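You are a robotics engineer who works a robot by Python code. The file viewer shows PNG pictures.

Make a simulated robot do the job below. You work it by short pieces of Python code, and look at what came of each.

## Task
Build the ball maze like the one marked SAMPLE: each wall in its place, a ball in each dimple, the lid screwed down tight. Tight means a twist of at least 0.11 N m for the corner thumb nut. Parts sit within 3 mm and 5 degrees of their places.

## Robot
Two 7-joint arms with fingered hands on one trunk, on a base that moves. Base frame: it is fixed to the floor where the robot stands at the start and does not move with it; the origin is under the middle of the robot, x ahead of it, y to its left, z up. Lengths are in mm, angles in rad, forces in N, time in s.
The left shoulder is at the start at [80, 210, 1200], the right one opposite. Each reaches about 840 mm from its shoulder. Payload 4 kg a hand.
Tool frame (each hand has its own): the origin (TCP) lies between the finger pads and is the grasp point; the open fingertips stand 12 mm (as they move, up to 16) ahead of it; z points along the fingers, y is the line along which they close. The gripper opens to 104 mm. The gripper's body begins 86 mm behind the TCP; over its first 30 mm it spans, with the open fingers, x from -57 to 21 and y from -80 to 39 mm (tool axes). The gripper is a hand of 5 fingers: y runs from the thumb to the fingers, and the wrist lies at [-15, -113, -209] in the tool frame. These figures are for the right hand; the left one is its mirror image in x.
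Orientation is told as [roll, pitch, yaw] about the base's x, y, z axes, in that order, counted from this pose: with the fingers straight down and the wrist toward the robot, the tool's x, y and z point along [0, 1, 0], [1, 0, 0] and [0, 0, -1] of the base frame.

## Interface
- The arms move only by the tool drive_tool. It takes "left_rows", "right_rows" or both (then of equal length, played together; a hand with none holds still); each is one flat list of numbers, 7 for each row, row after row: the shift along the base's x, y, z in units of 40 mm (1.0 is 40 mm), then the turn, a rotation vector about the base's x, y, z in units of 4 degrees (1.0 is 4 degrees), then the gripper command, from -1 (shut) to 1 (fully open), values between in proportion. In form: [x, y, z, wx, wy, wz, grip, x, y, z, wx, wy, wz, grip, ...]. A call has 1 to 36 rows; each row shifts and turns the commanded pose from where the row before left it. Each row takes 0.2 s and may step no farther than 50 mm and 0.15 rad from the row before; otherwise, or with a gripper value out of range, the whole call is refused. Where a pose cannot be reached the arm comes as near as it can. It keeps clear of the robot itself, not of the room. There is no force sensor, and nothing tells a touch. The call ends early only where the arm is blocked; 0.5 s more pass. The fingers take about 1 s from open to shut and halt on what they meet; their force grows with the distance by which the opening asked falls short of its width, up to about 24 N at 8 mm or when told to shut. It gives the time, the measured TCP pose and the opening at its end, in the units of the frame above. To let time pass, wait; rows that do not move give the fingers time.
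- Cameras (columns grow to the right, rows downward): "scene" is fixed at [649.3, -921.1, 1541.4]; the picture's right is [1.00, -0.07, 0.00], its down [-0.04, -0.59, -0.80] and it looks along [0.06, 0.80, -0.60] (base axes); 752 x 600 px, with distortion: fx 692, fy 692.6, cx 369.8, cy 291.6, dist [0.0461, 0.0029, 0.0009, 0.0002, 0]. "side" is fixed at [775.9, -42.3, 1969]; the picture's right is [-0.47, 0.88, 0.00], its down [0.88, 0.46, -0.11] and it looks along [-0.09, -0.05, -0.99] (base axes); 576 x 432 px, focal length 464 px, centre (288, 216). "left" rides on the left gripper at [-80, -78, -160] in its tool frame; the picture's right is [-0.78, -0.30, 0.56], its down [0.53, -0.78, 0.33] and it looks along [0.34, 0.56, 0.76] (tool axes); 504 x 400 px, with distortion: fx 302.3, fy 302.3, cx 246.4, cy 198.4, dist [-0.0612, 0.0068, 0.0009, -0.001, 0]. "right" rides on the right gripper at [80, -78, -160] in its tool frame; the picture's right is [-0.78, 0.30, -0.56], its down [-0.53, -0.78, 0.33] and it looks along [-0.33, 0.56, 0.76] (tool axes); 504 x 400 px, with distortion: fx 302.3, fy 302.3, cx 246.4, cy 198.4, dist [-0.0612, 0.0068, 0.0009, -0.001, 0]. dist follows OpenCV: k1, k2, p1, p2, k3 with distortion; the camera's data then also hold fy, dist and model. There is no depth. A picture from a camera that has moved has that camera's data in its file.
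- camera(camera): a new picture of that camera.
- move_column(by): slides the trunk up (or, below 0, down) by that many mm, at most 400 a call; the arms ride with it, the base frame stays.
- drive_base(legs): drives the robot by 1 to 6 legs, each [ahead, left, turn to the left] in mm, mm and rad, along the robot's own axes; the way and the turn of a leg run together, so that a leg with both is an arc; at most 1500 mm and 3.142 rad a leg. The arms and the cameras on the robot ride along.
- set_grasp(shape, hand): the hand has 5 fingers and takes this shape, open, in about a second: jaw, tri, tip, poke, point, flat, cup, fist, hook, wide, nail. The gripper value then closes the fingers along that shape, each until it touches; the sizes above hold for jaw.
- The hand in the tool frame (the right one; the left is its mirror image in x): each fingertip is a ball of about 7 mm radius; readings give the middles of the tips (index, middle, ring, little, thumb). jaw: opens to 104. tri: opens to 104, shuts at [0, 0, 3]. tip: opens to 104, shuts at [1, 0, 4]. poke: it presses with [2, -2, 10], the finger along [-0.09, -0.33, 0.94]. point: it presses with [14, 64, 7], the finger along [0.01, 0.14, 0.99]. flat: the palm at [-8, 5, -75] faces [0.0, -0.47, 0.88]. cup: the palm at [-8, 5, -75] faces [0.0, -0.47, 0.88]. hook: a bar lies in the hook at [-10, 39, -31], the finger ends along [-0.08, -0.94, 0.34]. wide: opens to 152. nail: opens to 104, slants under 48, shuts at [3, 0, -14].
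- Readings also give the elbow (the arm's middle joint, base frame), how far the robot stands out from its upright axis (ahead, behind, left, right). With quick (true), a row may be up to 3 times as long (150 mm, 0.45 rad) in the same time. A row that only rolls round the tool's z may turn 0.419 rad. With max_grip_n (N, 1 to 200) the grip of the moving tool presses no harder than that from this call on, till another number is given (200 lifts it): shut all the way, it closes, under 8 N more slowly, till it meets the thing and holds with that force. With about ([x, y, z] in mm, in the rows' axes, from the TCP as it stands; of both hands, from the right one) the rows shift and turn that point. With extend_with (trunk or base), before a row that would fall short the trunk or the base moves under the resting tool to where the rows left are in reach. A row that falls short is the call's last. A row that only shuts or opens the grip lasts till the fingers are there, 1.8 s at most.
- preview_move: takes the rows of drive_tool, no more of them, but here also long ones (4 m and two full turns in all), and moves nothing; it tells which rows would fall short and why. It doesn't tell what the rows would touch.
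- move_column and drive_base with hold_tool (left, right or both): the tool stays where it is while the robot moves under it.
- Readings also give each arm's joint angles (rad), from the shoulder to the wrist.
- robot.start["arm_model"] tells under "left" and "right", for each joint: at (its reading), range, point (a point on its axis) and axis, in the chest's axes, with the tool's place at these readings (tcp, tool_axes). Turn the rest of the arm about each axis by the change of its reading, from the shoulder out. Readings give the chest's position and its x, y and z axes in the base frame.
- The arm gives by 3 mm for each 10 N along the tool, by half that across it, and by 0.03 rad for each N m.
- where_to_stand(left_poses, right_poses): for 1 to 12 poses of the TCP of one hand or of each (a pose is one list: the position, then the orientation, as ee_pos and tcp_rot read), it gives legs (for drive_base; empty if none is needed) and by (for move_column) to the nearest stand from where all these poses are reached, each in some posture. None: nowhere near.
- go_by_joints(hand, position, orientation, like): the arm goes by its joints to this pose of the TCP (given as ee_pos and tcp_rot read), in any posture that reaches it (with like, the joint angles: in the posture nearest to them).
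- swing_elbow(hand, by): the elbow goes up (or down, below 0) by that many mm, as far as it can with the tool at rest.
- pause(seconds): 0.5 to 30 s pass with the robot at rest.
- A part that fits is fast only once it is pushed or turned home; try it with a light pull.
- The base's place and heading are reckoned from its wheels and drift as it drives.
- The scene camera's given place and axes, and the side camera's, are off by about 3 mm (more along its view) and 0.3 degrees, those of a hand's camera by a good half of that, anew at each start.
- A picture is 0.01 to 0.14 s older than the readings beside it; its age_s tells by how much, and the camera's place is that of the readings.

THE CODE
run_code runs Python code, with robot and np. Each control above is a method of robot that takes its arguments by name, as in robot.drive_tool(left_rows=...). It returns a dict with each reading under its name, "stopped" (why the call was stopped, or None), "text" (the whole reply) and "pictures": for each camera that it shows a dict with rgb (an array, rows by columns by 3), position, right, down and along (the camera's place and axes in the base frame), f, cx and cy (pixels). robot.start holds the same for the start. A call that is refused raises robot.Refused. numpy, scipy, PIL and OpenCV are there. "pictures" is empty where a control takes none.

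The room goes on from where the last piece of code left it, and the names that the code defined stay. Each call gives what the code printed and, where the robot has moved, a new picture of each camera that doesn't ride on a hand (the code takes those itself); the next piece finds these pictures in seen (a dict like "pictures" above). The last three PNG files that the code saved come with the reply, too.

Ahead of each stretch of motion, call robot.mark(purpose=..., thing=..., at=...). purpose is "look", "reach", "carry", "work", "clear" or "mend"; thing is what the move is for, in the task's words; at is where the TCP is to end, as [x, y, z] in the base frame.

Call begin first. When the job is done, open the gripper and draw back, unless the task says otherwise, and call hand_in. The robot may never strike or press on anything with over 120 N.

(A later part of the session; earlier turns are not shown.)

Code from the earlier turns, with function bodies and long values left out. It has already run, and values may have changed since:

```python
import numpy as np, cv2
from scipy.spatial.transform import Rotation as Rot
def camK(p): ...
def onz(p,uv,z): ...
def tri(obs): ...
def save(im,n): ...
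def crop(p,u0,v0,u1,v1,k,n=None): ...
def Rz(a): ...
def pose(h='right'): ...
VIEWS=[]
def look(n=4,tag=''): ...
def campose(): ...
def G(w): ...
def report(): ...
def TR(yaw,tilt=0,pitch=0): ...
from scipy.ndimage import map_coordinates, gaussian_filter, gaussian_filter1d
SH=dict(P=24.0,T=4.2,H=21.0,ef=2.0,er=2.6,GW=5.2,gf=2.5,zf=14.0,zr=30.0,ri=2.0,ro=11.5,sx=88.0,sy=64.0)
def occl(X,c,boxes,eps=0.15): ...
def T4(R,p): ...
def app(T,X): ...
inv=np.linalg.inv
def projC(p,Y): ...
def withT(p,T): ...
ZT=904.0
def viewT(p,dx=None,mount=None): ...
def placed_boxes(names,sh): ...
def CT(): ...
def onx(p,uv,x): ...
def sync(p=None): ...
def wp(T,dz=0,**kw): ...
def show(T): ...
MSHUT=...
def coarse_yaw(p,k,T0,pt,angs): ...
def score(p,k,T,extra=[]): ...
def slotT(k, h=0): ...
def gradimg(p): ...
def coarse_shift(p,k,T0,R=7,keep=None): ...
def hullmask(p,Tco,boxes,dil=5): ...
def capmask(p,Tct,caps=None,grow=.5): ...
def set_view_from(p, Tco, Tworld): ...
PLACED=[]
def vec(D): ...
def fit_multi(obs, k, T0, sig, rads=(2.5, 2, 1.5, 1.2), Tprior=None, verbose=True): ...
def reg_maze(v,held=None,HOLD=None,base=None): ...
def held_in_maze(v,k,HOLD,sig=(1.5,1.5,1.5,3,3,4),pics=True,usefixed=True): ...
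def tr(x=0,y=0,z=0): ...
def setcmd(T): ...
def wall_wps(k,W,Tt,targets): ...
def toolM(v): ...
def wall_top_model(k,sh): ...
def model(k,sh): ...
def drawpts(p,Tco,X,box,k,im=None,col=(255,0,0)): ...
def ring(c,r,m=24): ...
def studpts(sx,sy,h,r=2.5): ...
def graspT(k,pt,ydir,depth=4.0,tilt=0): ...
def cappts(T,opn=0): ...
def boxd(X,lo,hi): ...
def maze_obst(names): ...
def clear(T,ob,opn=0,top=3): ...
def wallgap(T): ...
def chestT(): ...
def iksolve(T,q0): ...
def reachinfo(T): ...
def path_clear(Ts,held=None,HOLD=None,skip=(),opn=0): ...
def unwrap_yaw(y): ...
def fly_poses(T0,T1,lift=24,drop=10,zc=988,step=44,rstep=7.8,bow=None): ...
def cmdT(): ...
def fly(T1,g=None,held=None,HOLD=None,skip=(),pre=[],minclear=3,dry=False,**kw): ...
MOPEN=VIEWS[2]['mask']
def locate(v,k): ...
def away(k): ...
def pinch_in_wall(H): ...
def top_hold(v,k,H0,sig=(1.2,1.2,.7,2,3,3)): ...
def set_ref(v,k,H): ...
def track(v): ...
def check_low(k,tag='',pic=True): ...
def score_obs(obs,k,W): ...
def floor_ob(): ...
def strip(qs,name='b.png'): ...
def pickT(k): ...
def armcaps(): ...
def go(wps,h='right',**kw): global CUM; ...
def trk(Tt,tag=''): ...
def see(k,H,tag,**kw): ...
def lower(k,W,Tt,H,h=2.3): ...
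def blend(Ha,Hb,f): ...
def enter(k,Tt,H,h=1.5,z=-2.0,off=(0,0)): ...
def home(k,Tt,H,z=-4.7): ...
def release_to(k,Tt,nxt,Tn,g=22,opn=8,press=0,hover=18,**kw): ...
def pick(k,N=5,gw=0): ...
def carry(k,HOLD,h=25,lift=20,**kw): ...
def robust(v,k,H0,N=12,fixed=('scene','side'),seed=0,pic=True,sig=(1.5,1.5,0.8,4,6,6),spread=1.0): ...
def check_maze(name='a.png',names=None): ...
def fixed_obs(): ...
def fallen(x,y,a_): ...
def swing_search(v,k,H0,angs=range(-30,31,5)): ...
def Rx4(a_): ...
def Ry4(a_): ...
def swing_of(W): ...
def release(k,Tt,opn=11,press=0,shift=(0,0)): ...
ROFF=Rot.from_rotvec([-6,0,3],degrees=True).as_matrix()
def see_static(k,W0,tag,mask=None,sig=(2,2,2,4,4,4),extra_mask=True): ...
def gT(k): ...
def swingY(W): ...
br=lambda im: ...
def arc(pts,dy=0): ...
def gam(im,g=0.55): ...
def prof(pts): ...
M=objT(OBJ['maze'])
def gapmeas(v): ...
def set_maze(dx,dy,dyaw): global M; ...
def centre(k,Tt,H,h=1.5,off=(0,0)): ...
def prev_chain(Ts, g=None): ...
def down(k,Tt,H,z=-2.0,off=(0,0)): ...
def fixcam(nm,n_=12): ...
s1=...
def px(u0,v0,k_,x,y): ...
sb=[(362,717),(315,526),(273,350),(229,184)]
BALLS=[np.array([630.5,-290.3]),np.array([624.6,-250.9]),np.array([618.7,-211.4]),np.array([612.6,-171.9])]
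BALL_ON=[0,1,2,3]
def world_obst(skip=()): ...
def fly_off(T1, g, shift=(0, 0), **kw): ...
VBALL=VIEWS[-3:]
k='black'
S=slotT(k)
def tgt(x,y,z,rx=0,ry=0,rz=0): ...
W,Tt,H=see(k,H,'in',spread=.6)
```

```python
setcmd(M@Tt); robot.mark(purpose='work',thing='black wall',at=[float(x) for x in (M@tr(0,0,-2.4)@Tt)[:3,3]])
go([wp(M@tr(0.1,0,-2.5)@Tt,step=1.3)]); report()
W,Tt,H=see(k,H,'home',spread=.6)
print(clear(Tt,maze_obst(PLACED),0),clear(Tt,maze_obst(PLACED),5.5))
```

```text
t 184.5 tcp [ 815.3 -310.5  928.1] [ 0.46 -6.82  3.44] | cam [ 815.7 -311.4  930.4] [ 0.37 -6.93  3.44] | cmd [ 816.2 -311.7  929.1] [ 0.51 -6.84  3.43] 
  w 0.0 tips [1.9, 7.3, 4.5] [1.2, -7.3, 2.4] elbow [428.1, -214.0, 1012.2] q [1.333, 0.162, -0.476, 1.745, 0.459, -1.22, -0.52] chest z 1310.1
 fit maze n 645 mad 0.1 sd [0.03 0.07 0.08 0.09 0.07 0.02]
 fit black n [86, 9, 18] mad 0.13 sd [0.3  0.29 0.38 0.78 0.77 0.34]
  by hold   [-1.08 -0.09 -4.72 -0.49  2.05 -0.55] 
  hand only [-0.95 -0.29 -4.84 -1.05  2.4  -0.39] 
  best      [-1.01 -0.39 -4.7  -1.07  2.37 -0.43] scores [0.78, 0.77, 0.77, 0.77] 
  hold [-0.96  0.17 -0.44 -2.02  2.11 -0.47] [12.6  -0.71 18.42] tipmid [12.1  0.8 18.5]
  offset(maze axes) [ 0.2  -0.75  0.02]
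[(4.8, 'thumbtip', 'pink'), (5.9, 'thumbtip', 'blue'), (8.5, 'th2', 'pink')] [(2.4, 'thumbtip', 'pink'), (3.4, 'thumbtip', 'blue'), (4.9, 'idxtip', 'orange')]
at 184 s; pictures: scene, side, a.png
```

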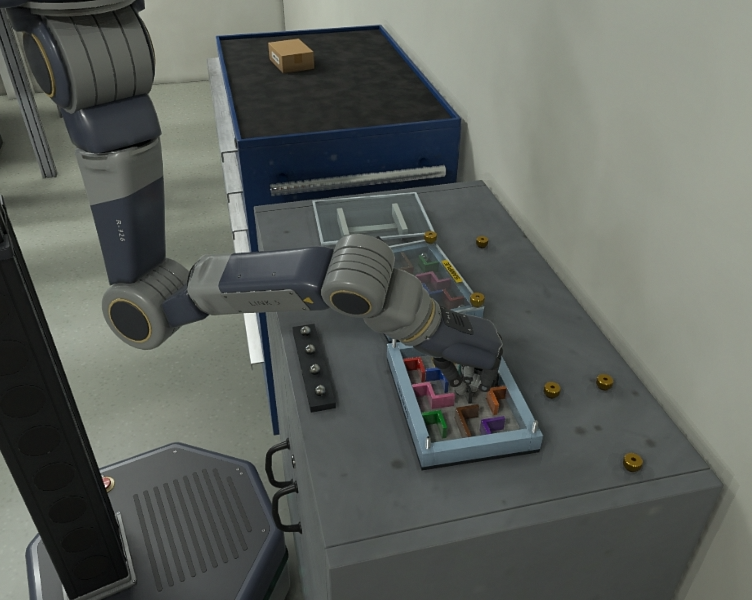

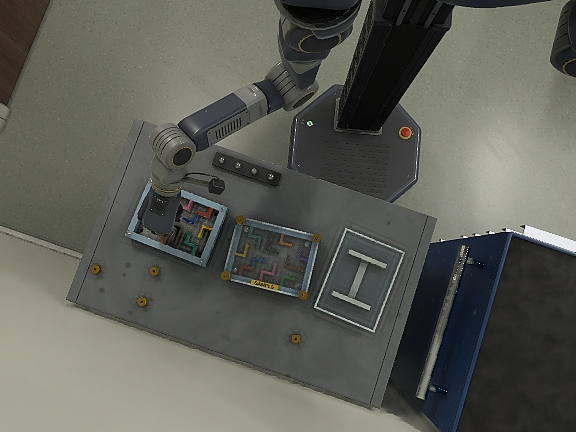

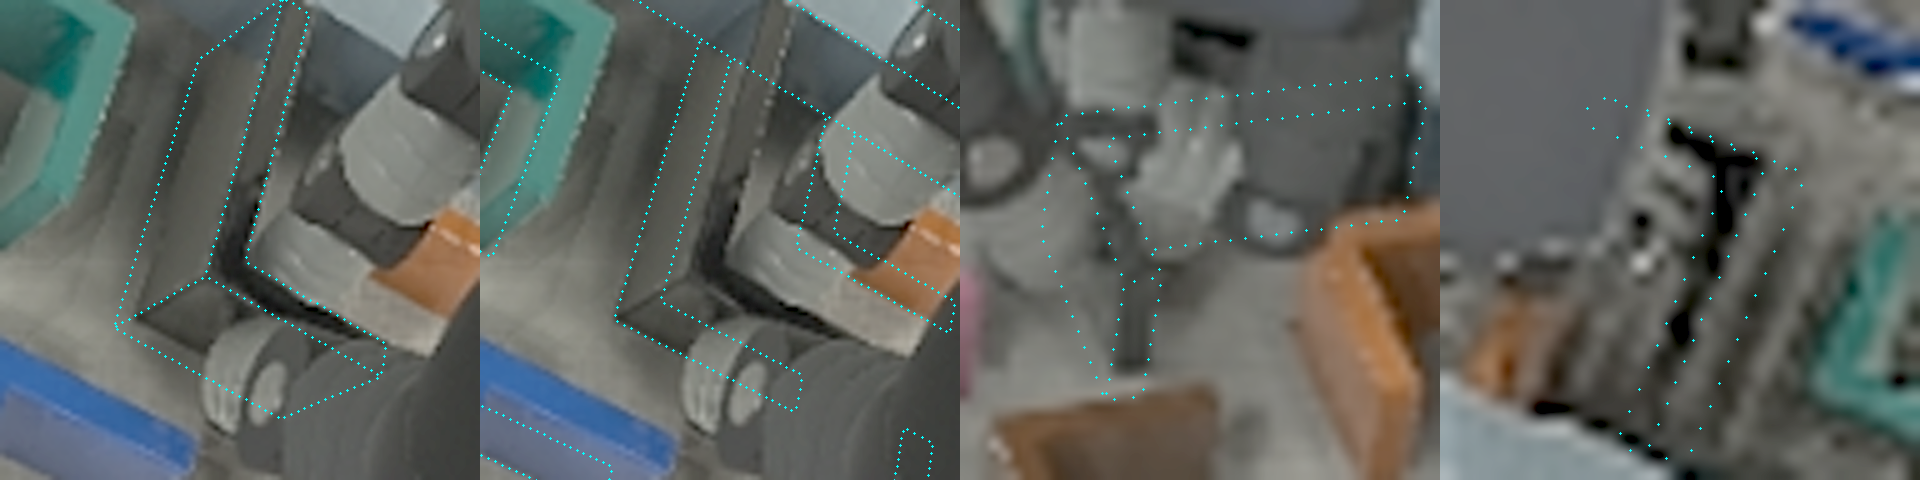

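```python
release(k,Tt,opn=11)
ims=[]
for q in VIEWS:
    if 'Tm' not in q: continue
    for i in(-1,1):
        for j in(-1,1):
            c3=np.array([72*i,48*j,SH['zf']]); u=projC(q,app(q['Tm'],c3)); C=inv(q['Tm'])[:3,3]
            if not(15<u[0]<490 and 15<u[1]<385): continue
            if MSHUT[int(u[1]),int(u[0])] or MOPEN[int(u[1]),int(u[0])]: continue
            if occl(ring(c3+[0,0,.1],3.5,8),C,model('maze',SH)[2]+placed_boxes(q.get('placed',[]),SH)).any(): continue
            ims.append((np.linalg.norm(C-c3),i,j,q))
print(len(ims))
out=[]
for i in(-1,1):
    for j in(-1,1):
        sel=sorted([z for z in ims if z[1]==i and z[2]==j],key=lambda z:z[0])[:12:4]; row=[]
        for d_,_,_,q in sel:
            xs=np.arange(-12,12,.08); Xg,Yg=np.meshgrid(72*i+xs,48*j-xs); u=projC(q,app(q['Tm'],np.c_[Xg.ravel(),Yg.ravel(),np.full(Xg.size,SH['zf'])])).astype(np.float32)
            im=gam(cv2.remap(q['rgb'],u[:,0].reshape(Xg.shape),u[:,1].reshape(Xg.shape),cv2.INTER_CUBIC)); cv2.circle(im,(150,150),50,(0,255,255),1); cv2.putText(im,'%d %d %s'%(i,j,q['tag']),(3,15),0,.5,(255,255,0),1); row.append(im)
        while len(row)<3: row.append(np.zeros((300,300,3),np.uint8))
        out.append(np.vstack(row))
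save(np.hstack(out),'a.png')
save(np.hstack([gam(crop(q,60,250,340,400,3)) for q in VBALL[:2]]),'c.png')
```

```text
released: w 9.0 tip gap 12.4 [[1.4, 13.3, 4.3], [1.0, -13.4, 2.7]]
104
at 186 s; pictures: scene, side, b.png, a.png, c.png
```

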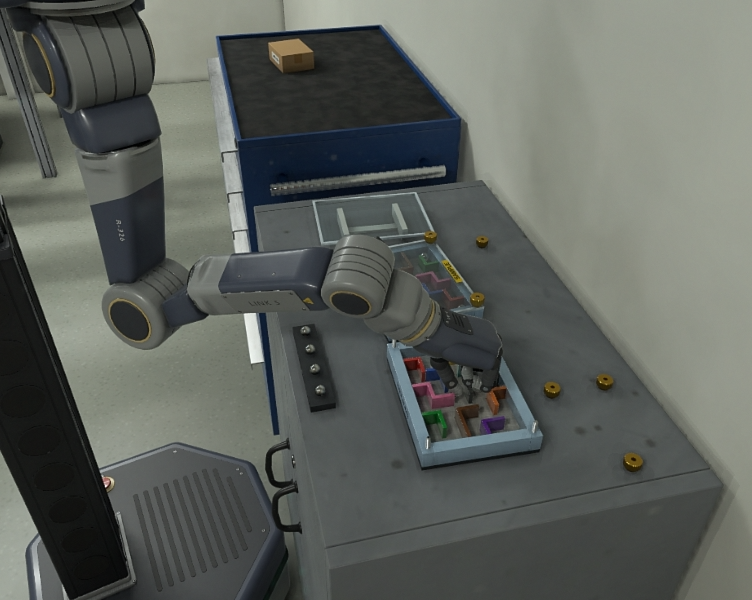

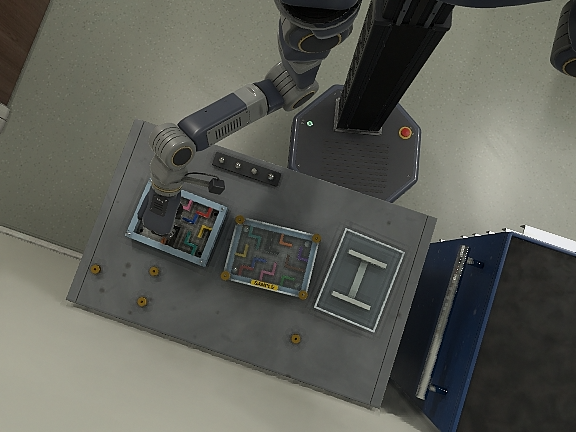

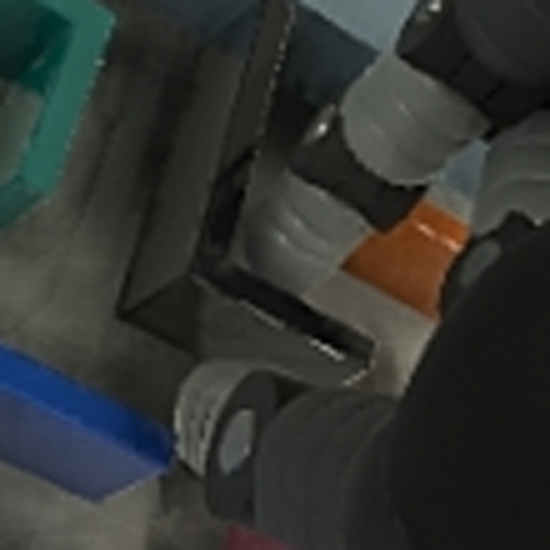

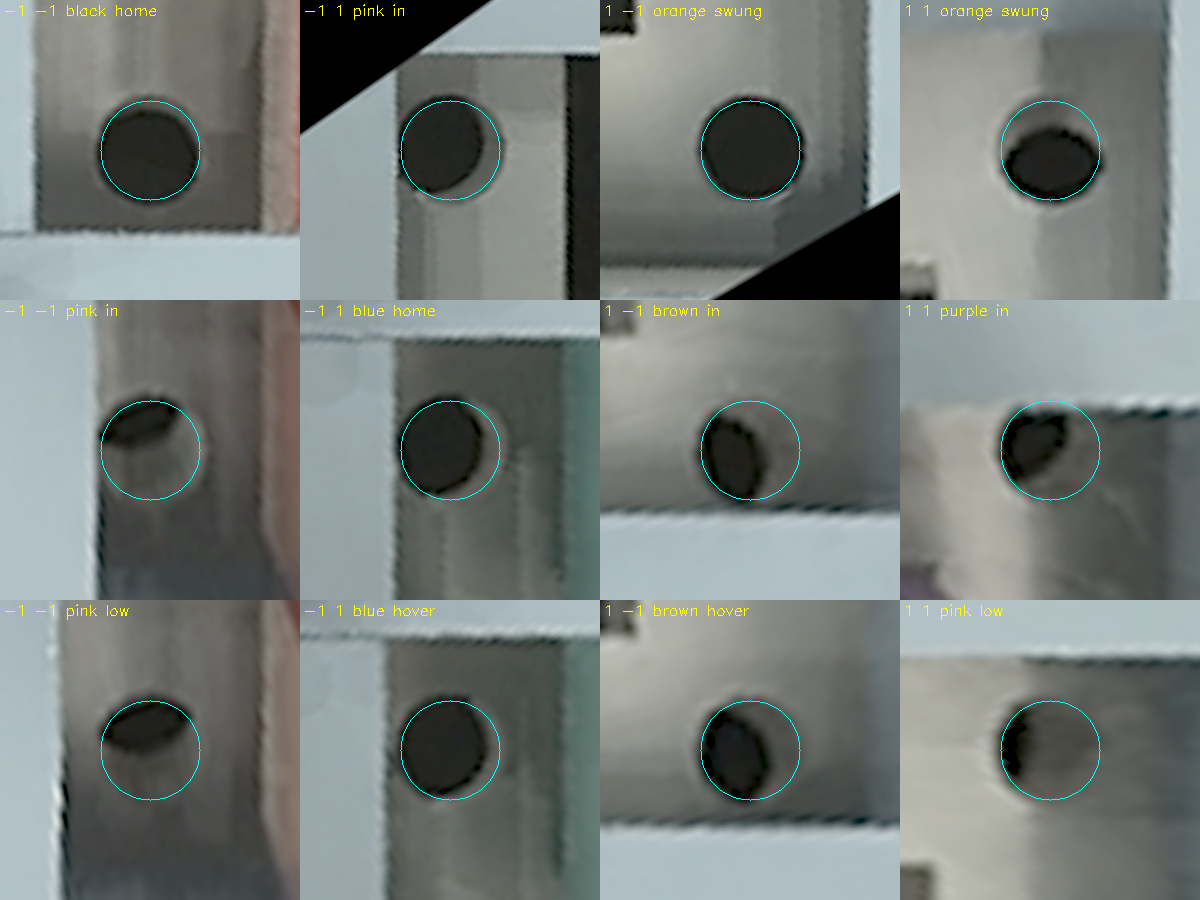

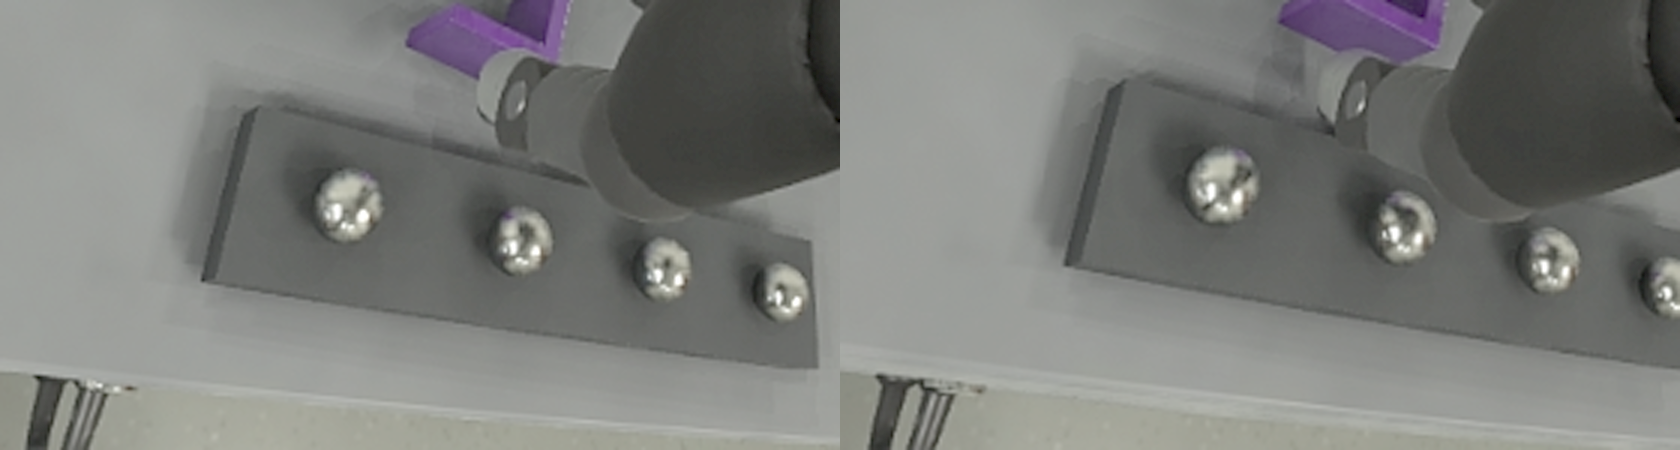

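```python
def sil(Xc,r,m=60):
    d=np.linalg.norm(Xc); a=Xc/d; e1=np.cross(a,[0,1,0]); e1/=np.linalg.norm(e1); e2=np.cross(a,e1)
    t=np.linspace(0,2*np.pi,m,endpoint=False); s=r/d
    return (a*np.sqrt(1-s*s)+s*(np.outer(np.cos(t),e1)+np.outer(np.sin(t),e2)))*d
def fit_ball(p,Xc,r=7.0,mask=None,free_r=False,R=6,keep=None):
    gx,gy=gradimg(p); Xc=np.array(Xc,float); d=np.linalg.norm(Xc)
    a=Xc/d; e1=np.cross(a,[0,1,0]); e1/=np.linalg.norm(e1); e2=np.cross(a,e1); mmpx=d/camK(p)[0][0,0]
    def score_(x,rr):
        X=Xc+e1*x[0]+e2*x[1]; u=projC(p,sil(X,rr)); c=projC(p,X); nr=u-c; nr/=np.linalg.norm(nr,axis=1)[:,None]
        g=np.stack([map_coordinates(gx[...,i],[u[:,1],u[:,0]],order=1)*nr[:,0]+map_coordinates(gy[...,i],[u[:,1],u[:,0]],order=1)*nr[:,1] for i in range(3)],1)
        w=np.ones(len(u)) if keep is None else keep(u,c)
        return (np.sqrt(np.linalg.norm(g,axis=1))*w).sum()/w.sum()
    best=max((score_((i*mmpx,j*mmpx),r),i*mmpx,j*mmpx) for i in range(-R,R+1) for j in range(-R,R+1))
    from scipy.optimize import minimize
    f=(lambda x:-score_(x[:2],x[2])) if free_r else (lambda x:-score_(x,r))
    x0=np.r_[best[1:],r] if free_r else np.array(best[1:])
    x=minimize(f,x0,method='Nelder-Mead',options=dict(initial_simplex=np.vstack([x0,x0+.3*np.eye(len(x0))]),xatol=.01,fatol=1e-4)).x
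    return Xc+e1*x[0]+e2*x[1],(x[2] if free_r else r)
ims=[]
for q in VBALL[:2]:
    q['dx']=np.zeros(6); Tcw=inv(viewT(q)); im=None
    for b_ in BALLS[1:]:
        X,r_=fit_ball(q,app(Tcw,np.r_[b_,ZT+16]),free_r=True); Xw=app(inv(Tcw),X); C=viewT(q)[:3,3]; Xw=C+(Xw-C)*(ZT+16-C[2])/(Xw-C)[2]; print(Xw.round(1),round(r_,2))
        im=drawpts(q,np.eye(4),sil(X,r_,30),(140,280,330,370),5,im)
    ims.append(gam(im))
save(np.vstack(ims),'a.png')
TI=np.array([0.8,13.0,4.2]); TH=np.array([0.4,-14.6,3.2])
for pi_ in (0,2,4,6): R=TR(8,0,pi_)@ROFF; print(pi_,(R@(TI-TH)).round(1))
print(np.array([q['tips'][[0,4]].ravel() for q in VIEWS if q['tag'].endswith('open')]).mean(0))
```

```text
[ 626.4 -252.3  916.6] 5.05
[ 619.5 -210.3  916.6] 6.35
[ 614.  -172.3  916.6] 5.23
[ 624.7 -250.4  916.6] 4.63
[ 617.1 -208.3  916.6] 6.55
[ 611.8 -171.3  916.6] 5.41
0 [27.4  2.8  1.9]
2 [27.5  2.8  0.9]
4 [27.5  2.8 -0. ]
6 [27.5  2.8 -1. ]
[  0.97142857  12.67142857   4.07142857   0.34285714 -14.18571429   3.17142857]
at 186 s; pictures: a.png
```

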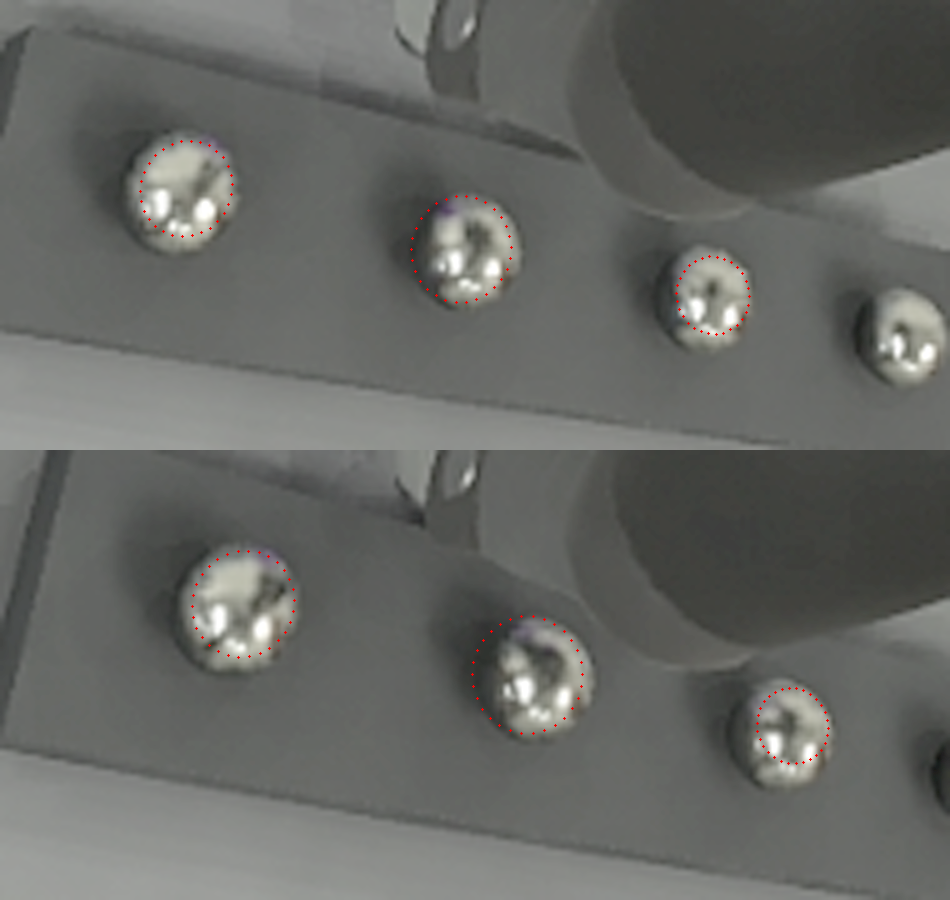

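```python
from scipy.optimize import minimize
RB=6.9
def fit_ball(p,Xc,r=RB,R=6,keep=None):
    L=gaussian_filter(np.log(p['rgb'].astype(float).mean(2)+6),.5); gy,gx=np.gradient(L); Xc=np.array(Xc,float); d=np.linalg.norm(Xc)
    a=Xc/d; e1=np.cross(a,[0,1,0]); e1/=np.linalg.norm(e1); e2=np.cross(a,e1); mmpx=d/camK(p)[0][0,0]
    def sc_(x):
        X=Xc+e1*x[0]+e2*x[1]; u=projC(p,sil(X,r)); c=projC(p,X); nr=u-c; nr/=np.linalg.norm(nr,axis=1)[:,None]
        def g(o):
            uu=u+nr*o; return np.sqrt(np.minimum(.35,np.abs(map_coordinates(gx,[uu[:,1],uu[:,0]],order=1)*nr[:,0]+map_coordinates(gy,[uu[:,1],uu[:,0]],order=1)*nr[:,1])))
        w=np.ones(len(u)) if keep is None else keep(u,c)
        return ((g(-.8)+g(0)-g(1.8)-.5*g(2.8))*w).sum()/w.sum()
    best=max((sc_((i*mmpx,j*mmpx)),i*mmpx,j*mmpx) for i in range(-R,R+1) for j in range(-R,R+1)); x0=np.array(best[1:])
    x=minimize(lambda x:-sc_(x),x0,method='Nelder-Mead',options=dict(initial_simplex=np.vstack([x0,x0+.3*np.eye(2)]),xatol=.01,fatol=1e-4)).x
    return Xc+e1*x[0]+e2*x[1]
ims=[]
for q in VBALL[:2]:
    Tcw=inv(viewT(q)); im=None
    for b_ in BALLS[1:]:
        X=fit_ball(q,app(Tcw,np.r_[b_,ZT+16])); Xw=app(inv(Tcw),X); C=viewT(q)[:3,3]; Xw=C+(Xw-C)*(ZT+16-C[2])/(Xw-C)[2]; print(Xw.round(1))
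        im=drawpts(q,np.eye(4),sil(X,RB,30),(140,280,330,370),5,im)
    ims.append(gam(im))
save(np.vstack(ims),'a.png')
# rack height from the two hand views and the scene
q=VBALL[1]; qq=withT(q,viewT(q))
c_top=px(60,250,3,1080-840,266); c_bot=px(60,250,3,1066-840,264)
Xb=onz(qq,c_bot,ZT); print(Xb,[ (h_,onz(qq,c_top,ZT+h_).round(1)) for h_ in (8,10,12)])
print([tri([(s1,px(280,310,9,*a_)),(qq,projC(q,fit_ball(q,app(inv(viewT(q)),np.r_[b_,ZT+16]))))]) for a_,b_ in zip(sb[1:],BALLS[1:])])
```

```text
[ 625.3 -250.3  916.6]
[ 619.3 -210.8  916.6]
[ 613.3 -171.7  916.6]
[ 622.8 -247.8  916.6]
[ 617.1 -210.   916.6]
[ 610.7 -170.6  916.6]
[ 592.96945547 -154.082294    900.63574451] [(8, array([ 592.1, -154.3,  908.6])), (10, array([ 591.8, -153.8,  910.6])), (12, array([ 591.4, -153.2,  912.6]))]
[(array([ 623.9389054 , -248.91695753,  915.36528969]), [array([-0.48,  0.16]), array([ 0.09, -1.07])]), (array([ 618.11193525, -210.38755478,  915.97589611]), [array([-0.54,  0.19]), array([ 0.19, -1.37])]), (array([ 611.68643299, -170.7609385 ,  915.97035889]), [array([-0.5 ,  0.18]), array([ 0.3 , -1.44])])]
at 186 s; pictures: a.png
```

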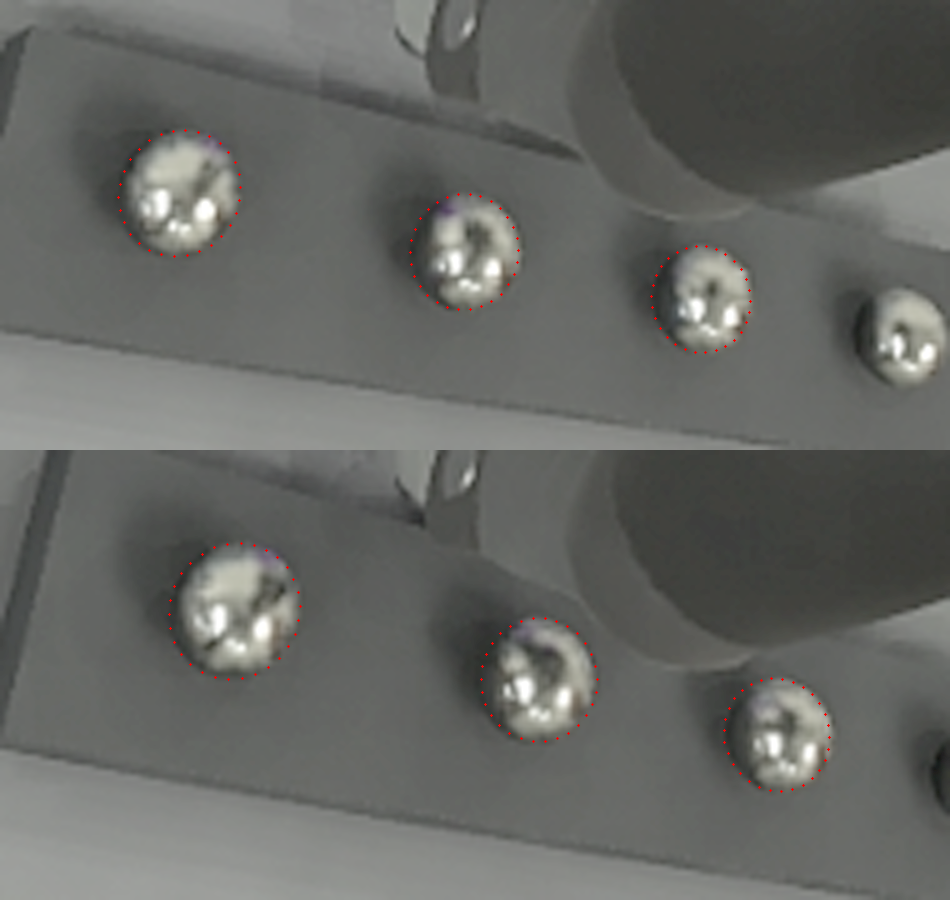

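```python
ZB=ZT+15.7; MIDB=np.array([0.65,-0.75,3.6])
def ballT(c,yaw=7,up=2.0,pitch=4):
    R=TR(yaw,0,pitch)@ROFF; return T4(R,np.array(c,float)+[0,0,up]-R@MIDB)
def meanpose():
    p1,R1=pose(); p2,R2=campose(); return T4(Rot.from_matrix([R1,R2]).mean().as_matrix(),(p1+p2)/2)
def notmask(m): return lambda u,c: 1.0-map_coordinates(m.astype(float),[u[:,1],u[:,0]],order=0)+1e-6
def see_ball_on_rack(i,tag,zt=None):
    v=look(6,'ball%d %s'%(i,tag)); T=meanpose()
    if zt is not None: T[2,3]=(T[2,3]+zt)/2
    Tc=T@CT(); X=fit_ball(v,app(inv(Tc),np.r_[BALLS[i],ZB])); Xw=app(Tc,X); C=Tc[:3,3]; Xw=C+(Xw-C)*(ZB-C[2])/(Xw-C)[2]
    print(' ball',i,tag,Xw.round(1),'in tool',app(inv(T),Xw).round(1))
    return v,T,Xw,gam(drawpts(v,np.eye(4),sil(X,RB,30),(190,205,290,305),5))
print(CT())
robot.mark(purpose='reach',thing='ball',at=[float(x) for x in ballT(np.r_[BALLS[0],ZB])[:3,3]])
fly_off(ballT(np.r_[BALLS[0],ZB+18]),G(28))
check_maze('c.png')
v,T,Xw,im1=see_ball_on_rack(0,'hover'); save(im1,'b.png')
```

```text
[[  -0.77624335   -0.53579674   -0.33221697   80.74228143]
 [   0.29842651   -0.77647519    0.55500261  -79.48664061]
 [  -0.55532682    0.33167474    0.76262965 -159.84974581]
 [   0.            0.            0.            1.        ]]
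rows 10 [(7.9, 7, 'idxtip', 'ball0'), (18.3, 7, 'thumbtip', 'rack'), (28.3, 7, 'thumbtip', 'table'), (29.6, 7, 'idxtip', 'ball1')]
t 188.5 tcp [ 628.5 -289.   939. ] [ 0.17 -1.78  3.84] | cam [ 628.5 -289.4  939.1] [ 0.13 -1.8   3.95] | cmd [ 631.2 -290.9  940. ] [-0.05 -2.    4.  ] 
  w 28.8 tips [-0.1, 21.1, 4.3] [-0.9, -21.6, 3.0] elbow [369.2, -71.0, 1036.5] q [1.59, -0.354, -0.202, 2.227, 0.524, -1.543, -1.021] chest z 1310.0
 ball 0 hover [ 629.6 -290.   916.3] in tool [-0.9  0.3 22.8]
at 188 s; pictures: scene, side, c.png, b.png
```

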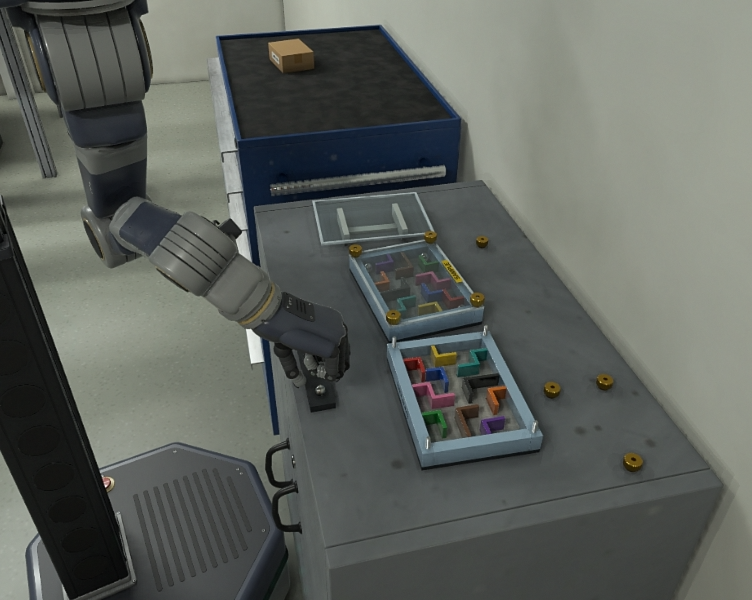

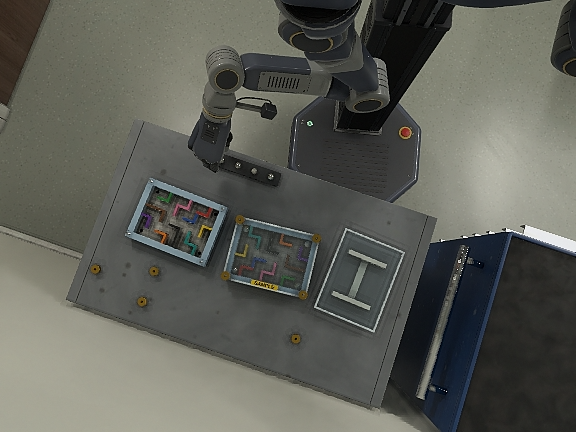

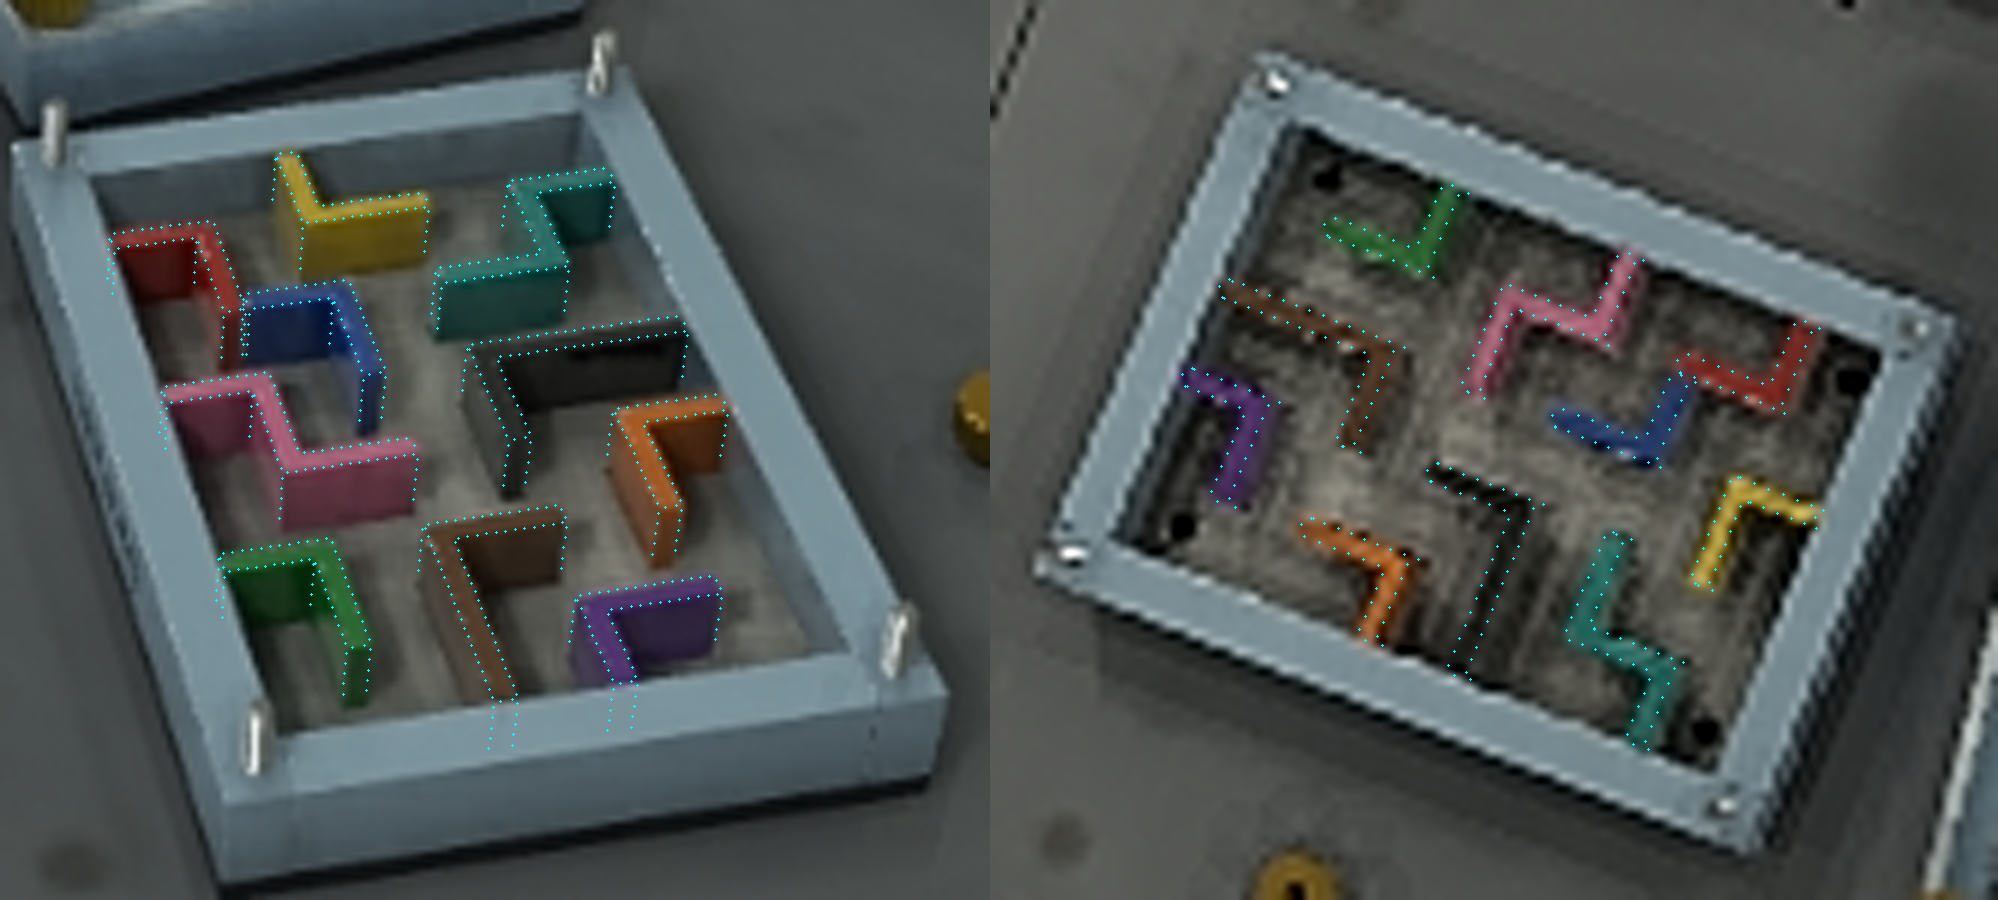

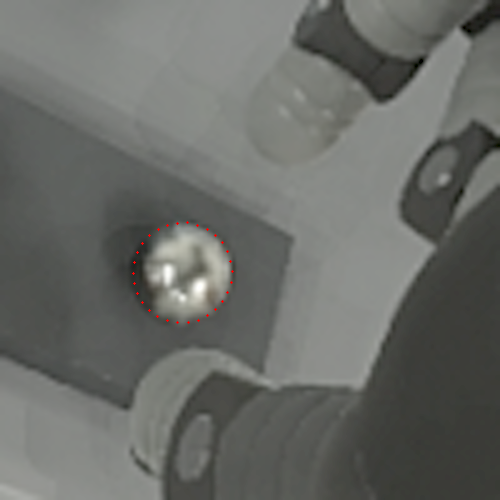

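```python
def grab_ball(i,T,Xw,yaw=7,N=4):
    setcmd(T); Tg=ballT(Xw,yaw)
    go([wp(Tg,step=10)]); report()
    v,T,Xw,im1=see_ball_on_rack(i,'at',zt=Tg[2,3]); Tg=ballT(Xw,yaw); e=app(T,MIDB)-app(Tg,MIDB); print(' err',e.round(2))
    if np.abs(e).max()>4: save(im1,'b.png'); raise RuntimeError('far off')
    setcmd(T); wps=[wp(Tg)] if np.abs(e).max()>1.3 else []
    go(wps+[dict(g=G(0))],max_grip_n=N); report()
    v=look(6,'ball%d shut'%i); B,im2=ball_in_hand(v); save(np.hstack([im1,im2]),'b.png'); BALL_ON.remove(i); return B
def ball_in_hand(v,B0=None):
    mid=v['tips'][[0,4]].mean(0); B0=MIDB+[0,0,2] if B0 is None else B0
    thm=projC(v,app(inv(CT()),v['tips'][4]))
    X=fit_ball(v,app(inv(CT()),B0),R=4,keep=lambda u,c:(np.linalg.norm(u-thm,axis=1)>13.5)*1.0+1e-6)
    C=CT()[:3,3]; d=app(CT(),X)-C; d/=np.linalg.norm(d)
    # along the ray: nearest to the expected centre, y weighted by the tips' reading
    Bx=np.array([B0[0],(B0[1]+mid[1])/2,B0[2]]); w=np.array([1/1.0,1/.7,1/1.3])**2; t=((Bx-C)*d*w).sum()/(d*d*w).sum(); B=C+t*d
    print(' ball in hand',B.round(2),'tips mid',mid.round(1),'gap',round(np.linalg.norm(v['tips'][0]-v['tips'][4])-14.4,1))
    return B,gam(drawpts(v,np.eye(4),sil(X,RB,30),(190,205,290,305),5))
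B=grab_ball(0,T,Xw)
```

```text
t 189.2 tcp [ 630.5 -291.3  922.4] [ 0.17 -1.78  3.9 ] | cam [ 631.6 -292.3  921.7] [ 0.09 -1.81  4.01] | cmd [ 630.3 -290.6  922. ] [-0.05 -2.    4.  ] 
  w 28.8 tips [-0.1, 21.1, 4.3] [-0.9, -21.6, 3.0] elbow [368.2, -68.6, 1036.6] q [1.583, -0.367, -0.195, 2.175, 0.527, -1.489, -1.054] chest z 1309.9
 ball 0 at [ 629.4 -290.6  916.3] in tool [ 1.2 -1.7  5.6]
 err [ 0.93 -0.52  0.05]
t 190.5 tcp [ 630.6 -291.3  922.9] [ 0.06 -1.78  3.9 ] | cam [ 631.7 -292.3  922.3] [ 0.01 -1.84  4.  ] | cmd [ 631.  -291.8  922. ] [ 0.13 -1.79  3.95] 
  w 10.3 tips [0.6, 11.7, 4.8] [-0.6, -11.7, 2.6] elbow [368.2, -68.6, 1036.6] q [1.583, -0.367, -0.195, 2.176, 0.525, -1.489, -1.052] chest z 1309.9
 ball in hand [ 0.82 -0.63  6.15] tips mid [0.  0.  3.7] gap 9.1
at 191 s; pictures: scene, side, b.png
```

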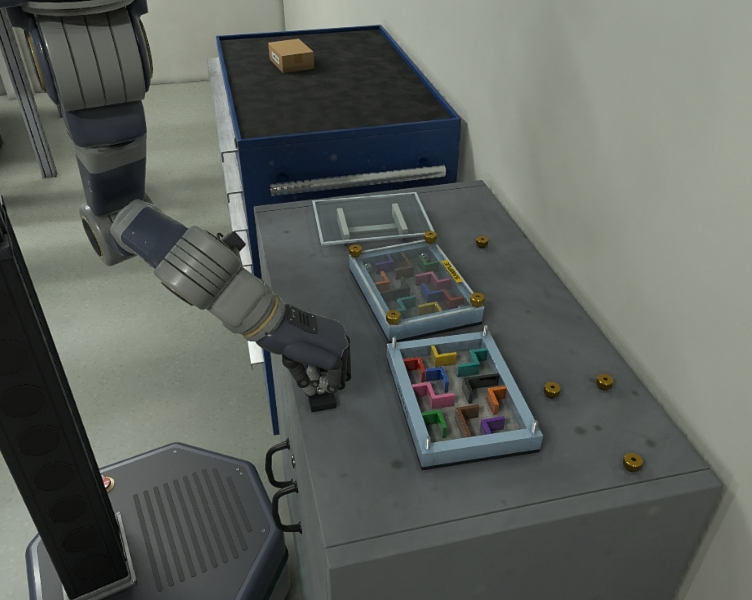

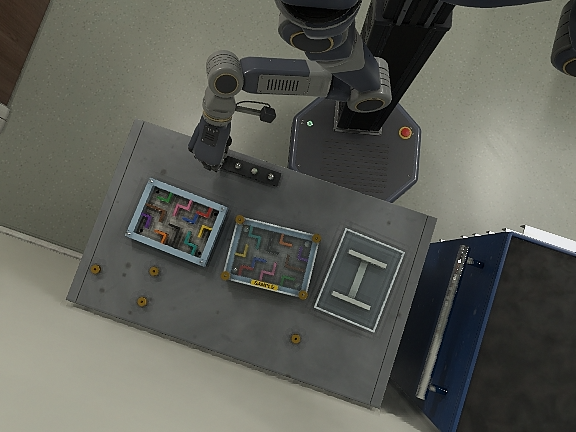

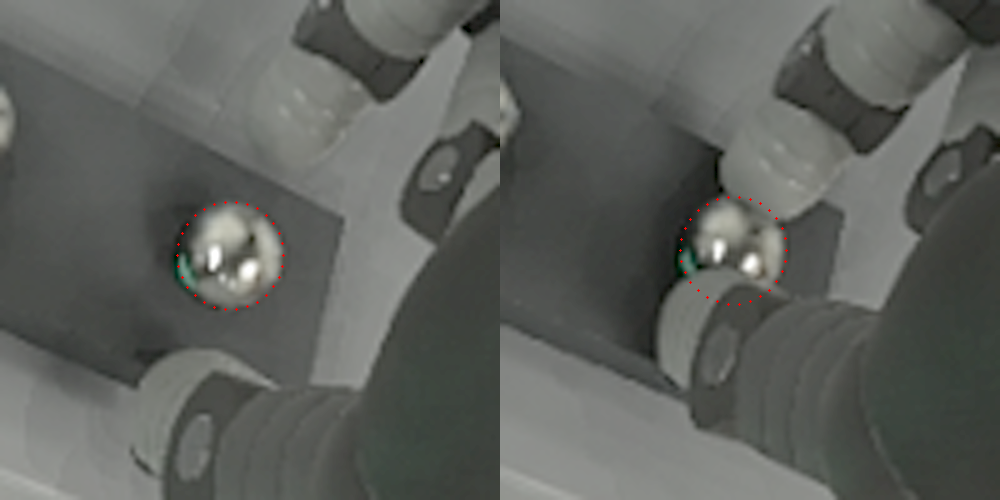

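```python
DIMP={'FR':(72,48),'NR':(72,-48),'FL':(-72,48),'NL':(-72,-48)}
ZREL=SH['zr']+7.3+0.6
def relT(d,B,dz=0,yaw=90,bias=(0,0)):
    # tool pose in the maze frame: ball over the dimple, tips' middles at ZREL
    R=TR(yaw,0,4)@ROFF; p=np.r_[np.array(DIMP[d])+bias,0]-R@B; p[2]=ZREL+dz-(R@MIDB)[2]; return T4(R,p)
robot.mark(purpose='carry',thing='ball',at=[float(x) for x in (M@relT('FR',B))[:3,3]])
go([wp(cmdT(),7,step=7)]); report()
v=look(6,'ball lifted'); B,im=ball_in_hand(v,B); save(im,'b.png')
for d in DIMP: print(d,clear(relT(d,B),maze_obst(PLACED),5),clear(relT(d,B),maze_obst(PLACED),9))
```

```text
t 191.7 tcp [ 630.7 -291.6  928.6] [ 0.23 -1.83  3.95] | cam [ 632.  -292.8  930.4] [ 0.01 -1.86  3.99] | cmd [ 631.  -291.8  929. ] [ 0.13 -1.79  3.95] 
  w 8.4 tips [1.4, 6.4, 3.3] [0.8, -6.0, 1.2] elbow [367.3, -71.2, 1037.8] q [1.581, -0.353, -0.197, 2.19, 0.527, -1.51, -1.035] chest z 1310.0
 ball in hand [ 2.09 -1.25  8.81] tips mid [1.1 0.2 2.2] gap -1.8
FR [(0.5, 'idxtip', 'rim'), (4.1, 'idxtip', 'rim'), (4.1, 'thumbtip', 'rim')] [(0.6, 'idxtip', 'rim'), (4.1, 'idxtip', 'rim'), (4.1, 'thumbtip', 'rim')]
NR [(0.6, 'thumbtip', 'rim'), (4.1, 'idxtip', 'rim'), (4.1, 'thumbtip', 'rim')] [(0.5, 'thumbtip', 'rim'), (4.1, 'idxtip', 'rim'), (4.1, 'thumbtip', 'rim')]
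FL [(0.5, 'idxtip', 'rim'), (4.3, 'thumbtip', 'teal'), (4.3, 'thumbtip', 'teal')] [(0.6, 'idxtip', 'rim'), (4.7, 'thumbtip', 'teal'), (4.7, 'thumbtip', 'teal')]
NL [(0.6, 'thumbtip', 'rim'), (4.4, 'idxtip', 'red'), (4.4, 'idxtip', 'red')] [(0.5, 'thumbtip', 'rim'), (4.4, 'idxtip', 'red'), (4.4, 'idxtip', 'red')]
at 192 s; pictures: scene, side, b.png
```

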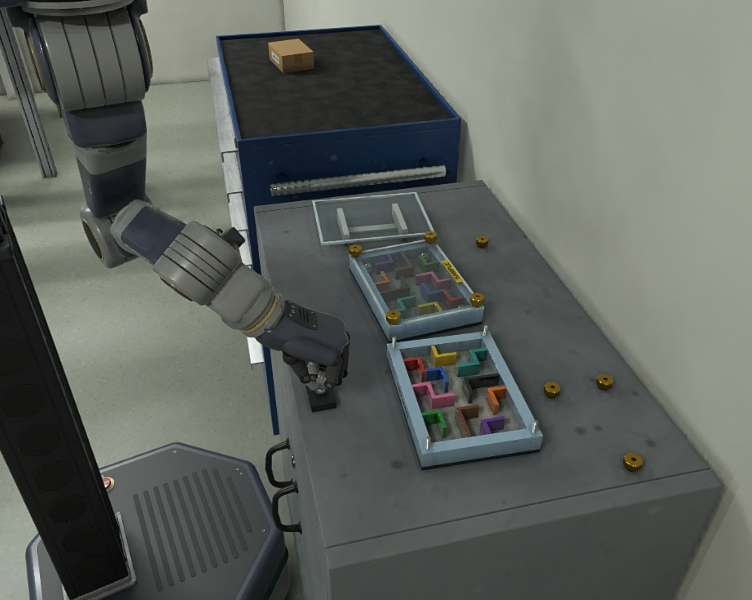

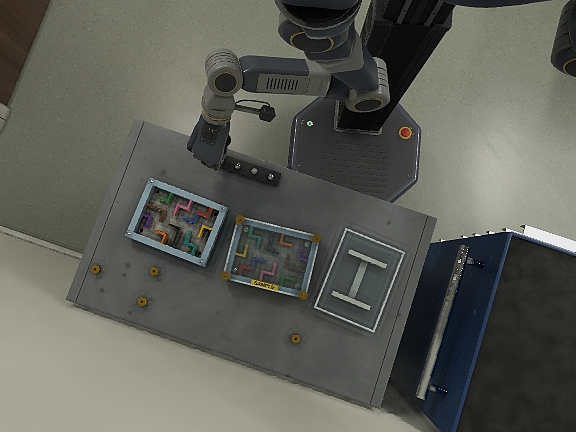

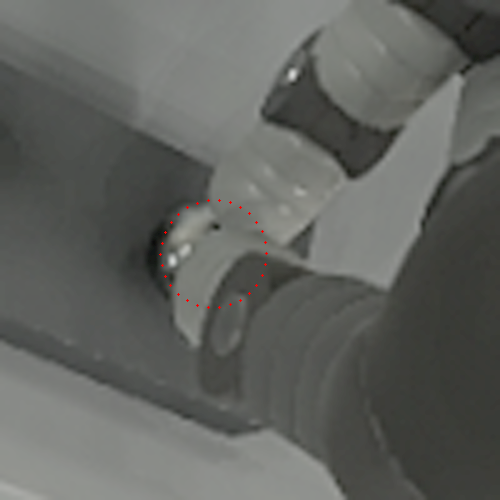

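```python
BALL_ON.append(0)
robot.mark(purpose='mend',thing='ball',at=[float(x) for x in cmdT()[:3,3]+[0,0,-10.3]])
go([dict(g=G(24)),wp(cmdT(),-10.3,step=5.5)]); report()
v,T,Xw,im1=see_ball_on_rack(0,'low'); 
s1=fixcam('scene'); 
save(np.hstack([im1,gam(crop(s1,295,360,345,410,10))]),'b.png')
```

```text
t 193.3 tcp [ 631.5 -291.8  920. ] [ 0.23 -1.83  3.95] | cam [ 632.9 -292.4  917.8] [ 0.08 -1.85  3.87] | cmd [ 631.  -291.8  918.7] [ 0.13 -1.79  3.95] 
  w 24.3 tips [0.7, 19.1, 3.7] [-0.3, -19.8, 2.5] elbow [365.9, -67.4, 1034.8] q [1.578, -0.368, -0.188, 2.162, 0.529, -1.475, -1.061] chest z 1310.0
 ball 0 low [ 631.7 -290.5  916.3] in tool [ 1.6 -0.5  2.5]
at 193 s; pictures: scene, side, b.png
```

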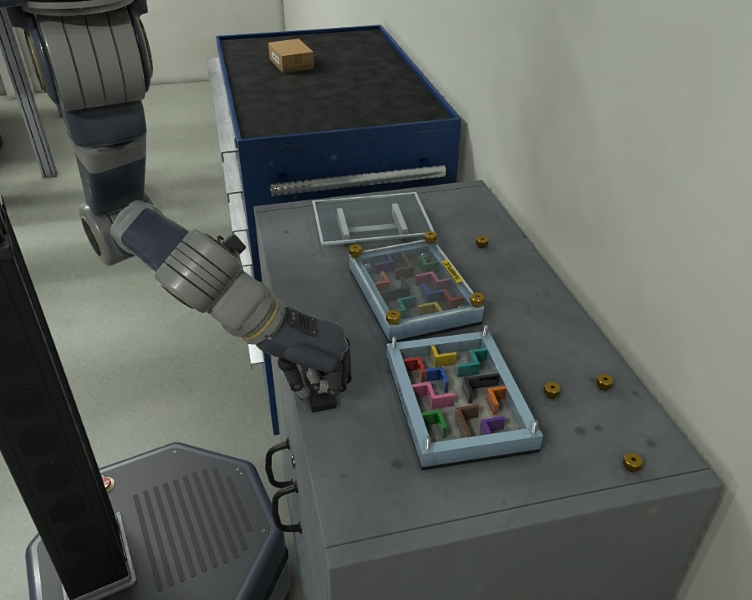

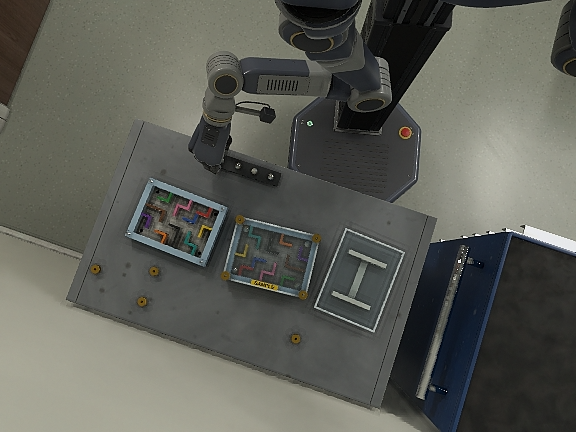

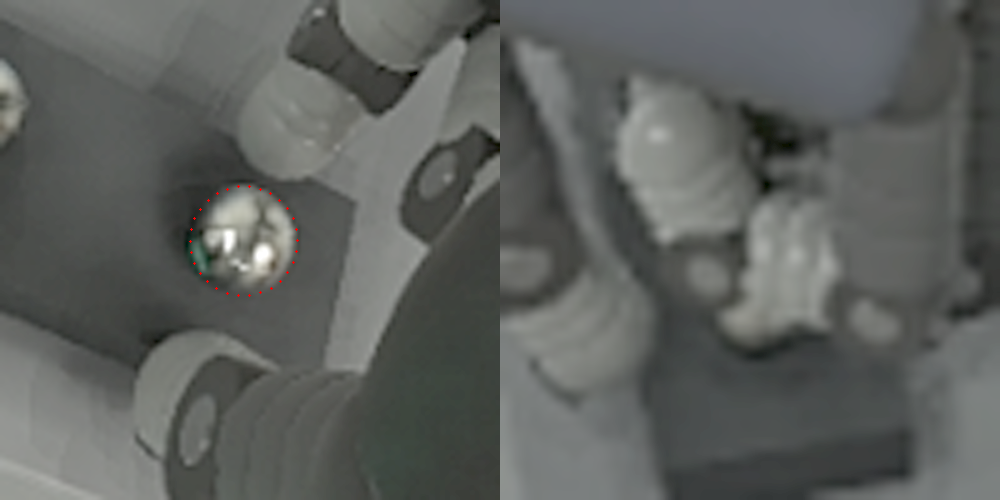

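```python
robot.mark(purpose='reach',thing='ball',at=[float(x) for x in cmdT()[:3,3]])
go([dict(g=G(0))],max_grip_n=5); report()
v=look(6,'ball0 shut2'); B,im2=ball_in_hand(v,MIDB+[0,0,0.5]); save(np.hstack([im1,im2]),'b.png')
```

```text
t 194.1 tcp [ 631.6 -291.3  920. ] [ 0.23 -1.95  3.95] | cam [ 633.6 -292.2  920.4] [ 0.04 -2.05  3.93] | cmd [ 631.  -291.8  918.7] [ 0.13 -1.79  3.95] 
  w 15.1 tips [-0.3, 13.6, 5.0] [-0.3, -19.8, 2.5] elbow [365.7, -71.6, 1038.6] q [1.578, -0.367, -0.19, 2.166, 0.531, -1.477, -1.059] chest z 1310.0
 ball in hand [ 0.97 -3.8   7.29] tips mid [-0.3 -3.1  3.8] gap 19.1
at 194 s; pictures: scene, side, b.png
```

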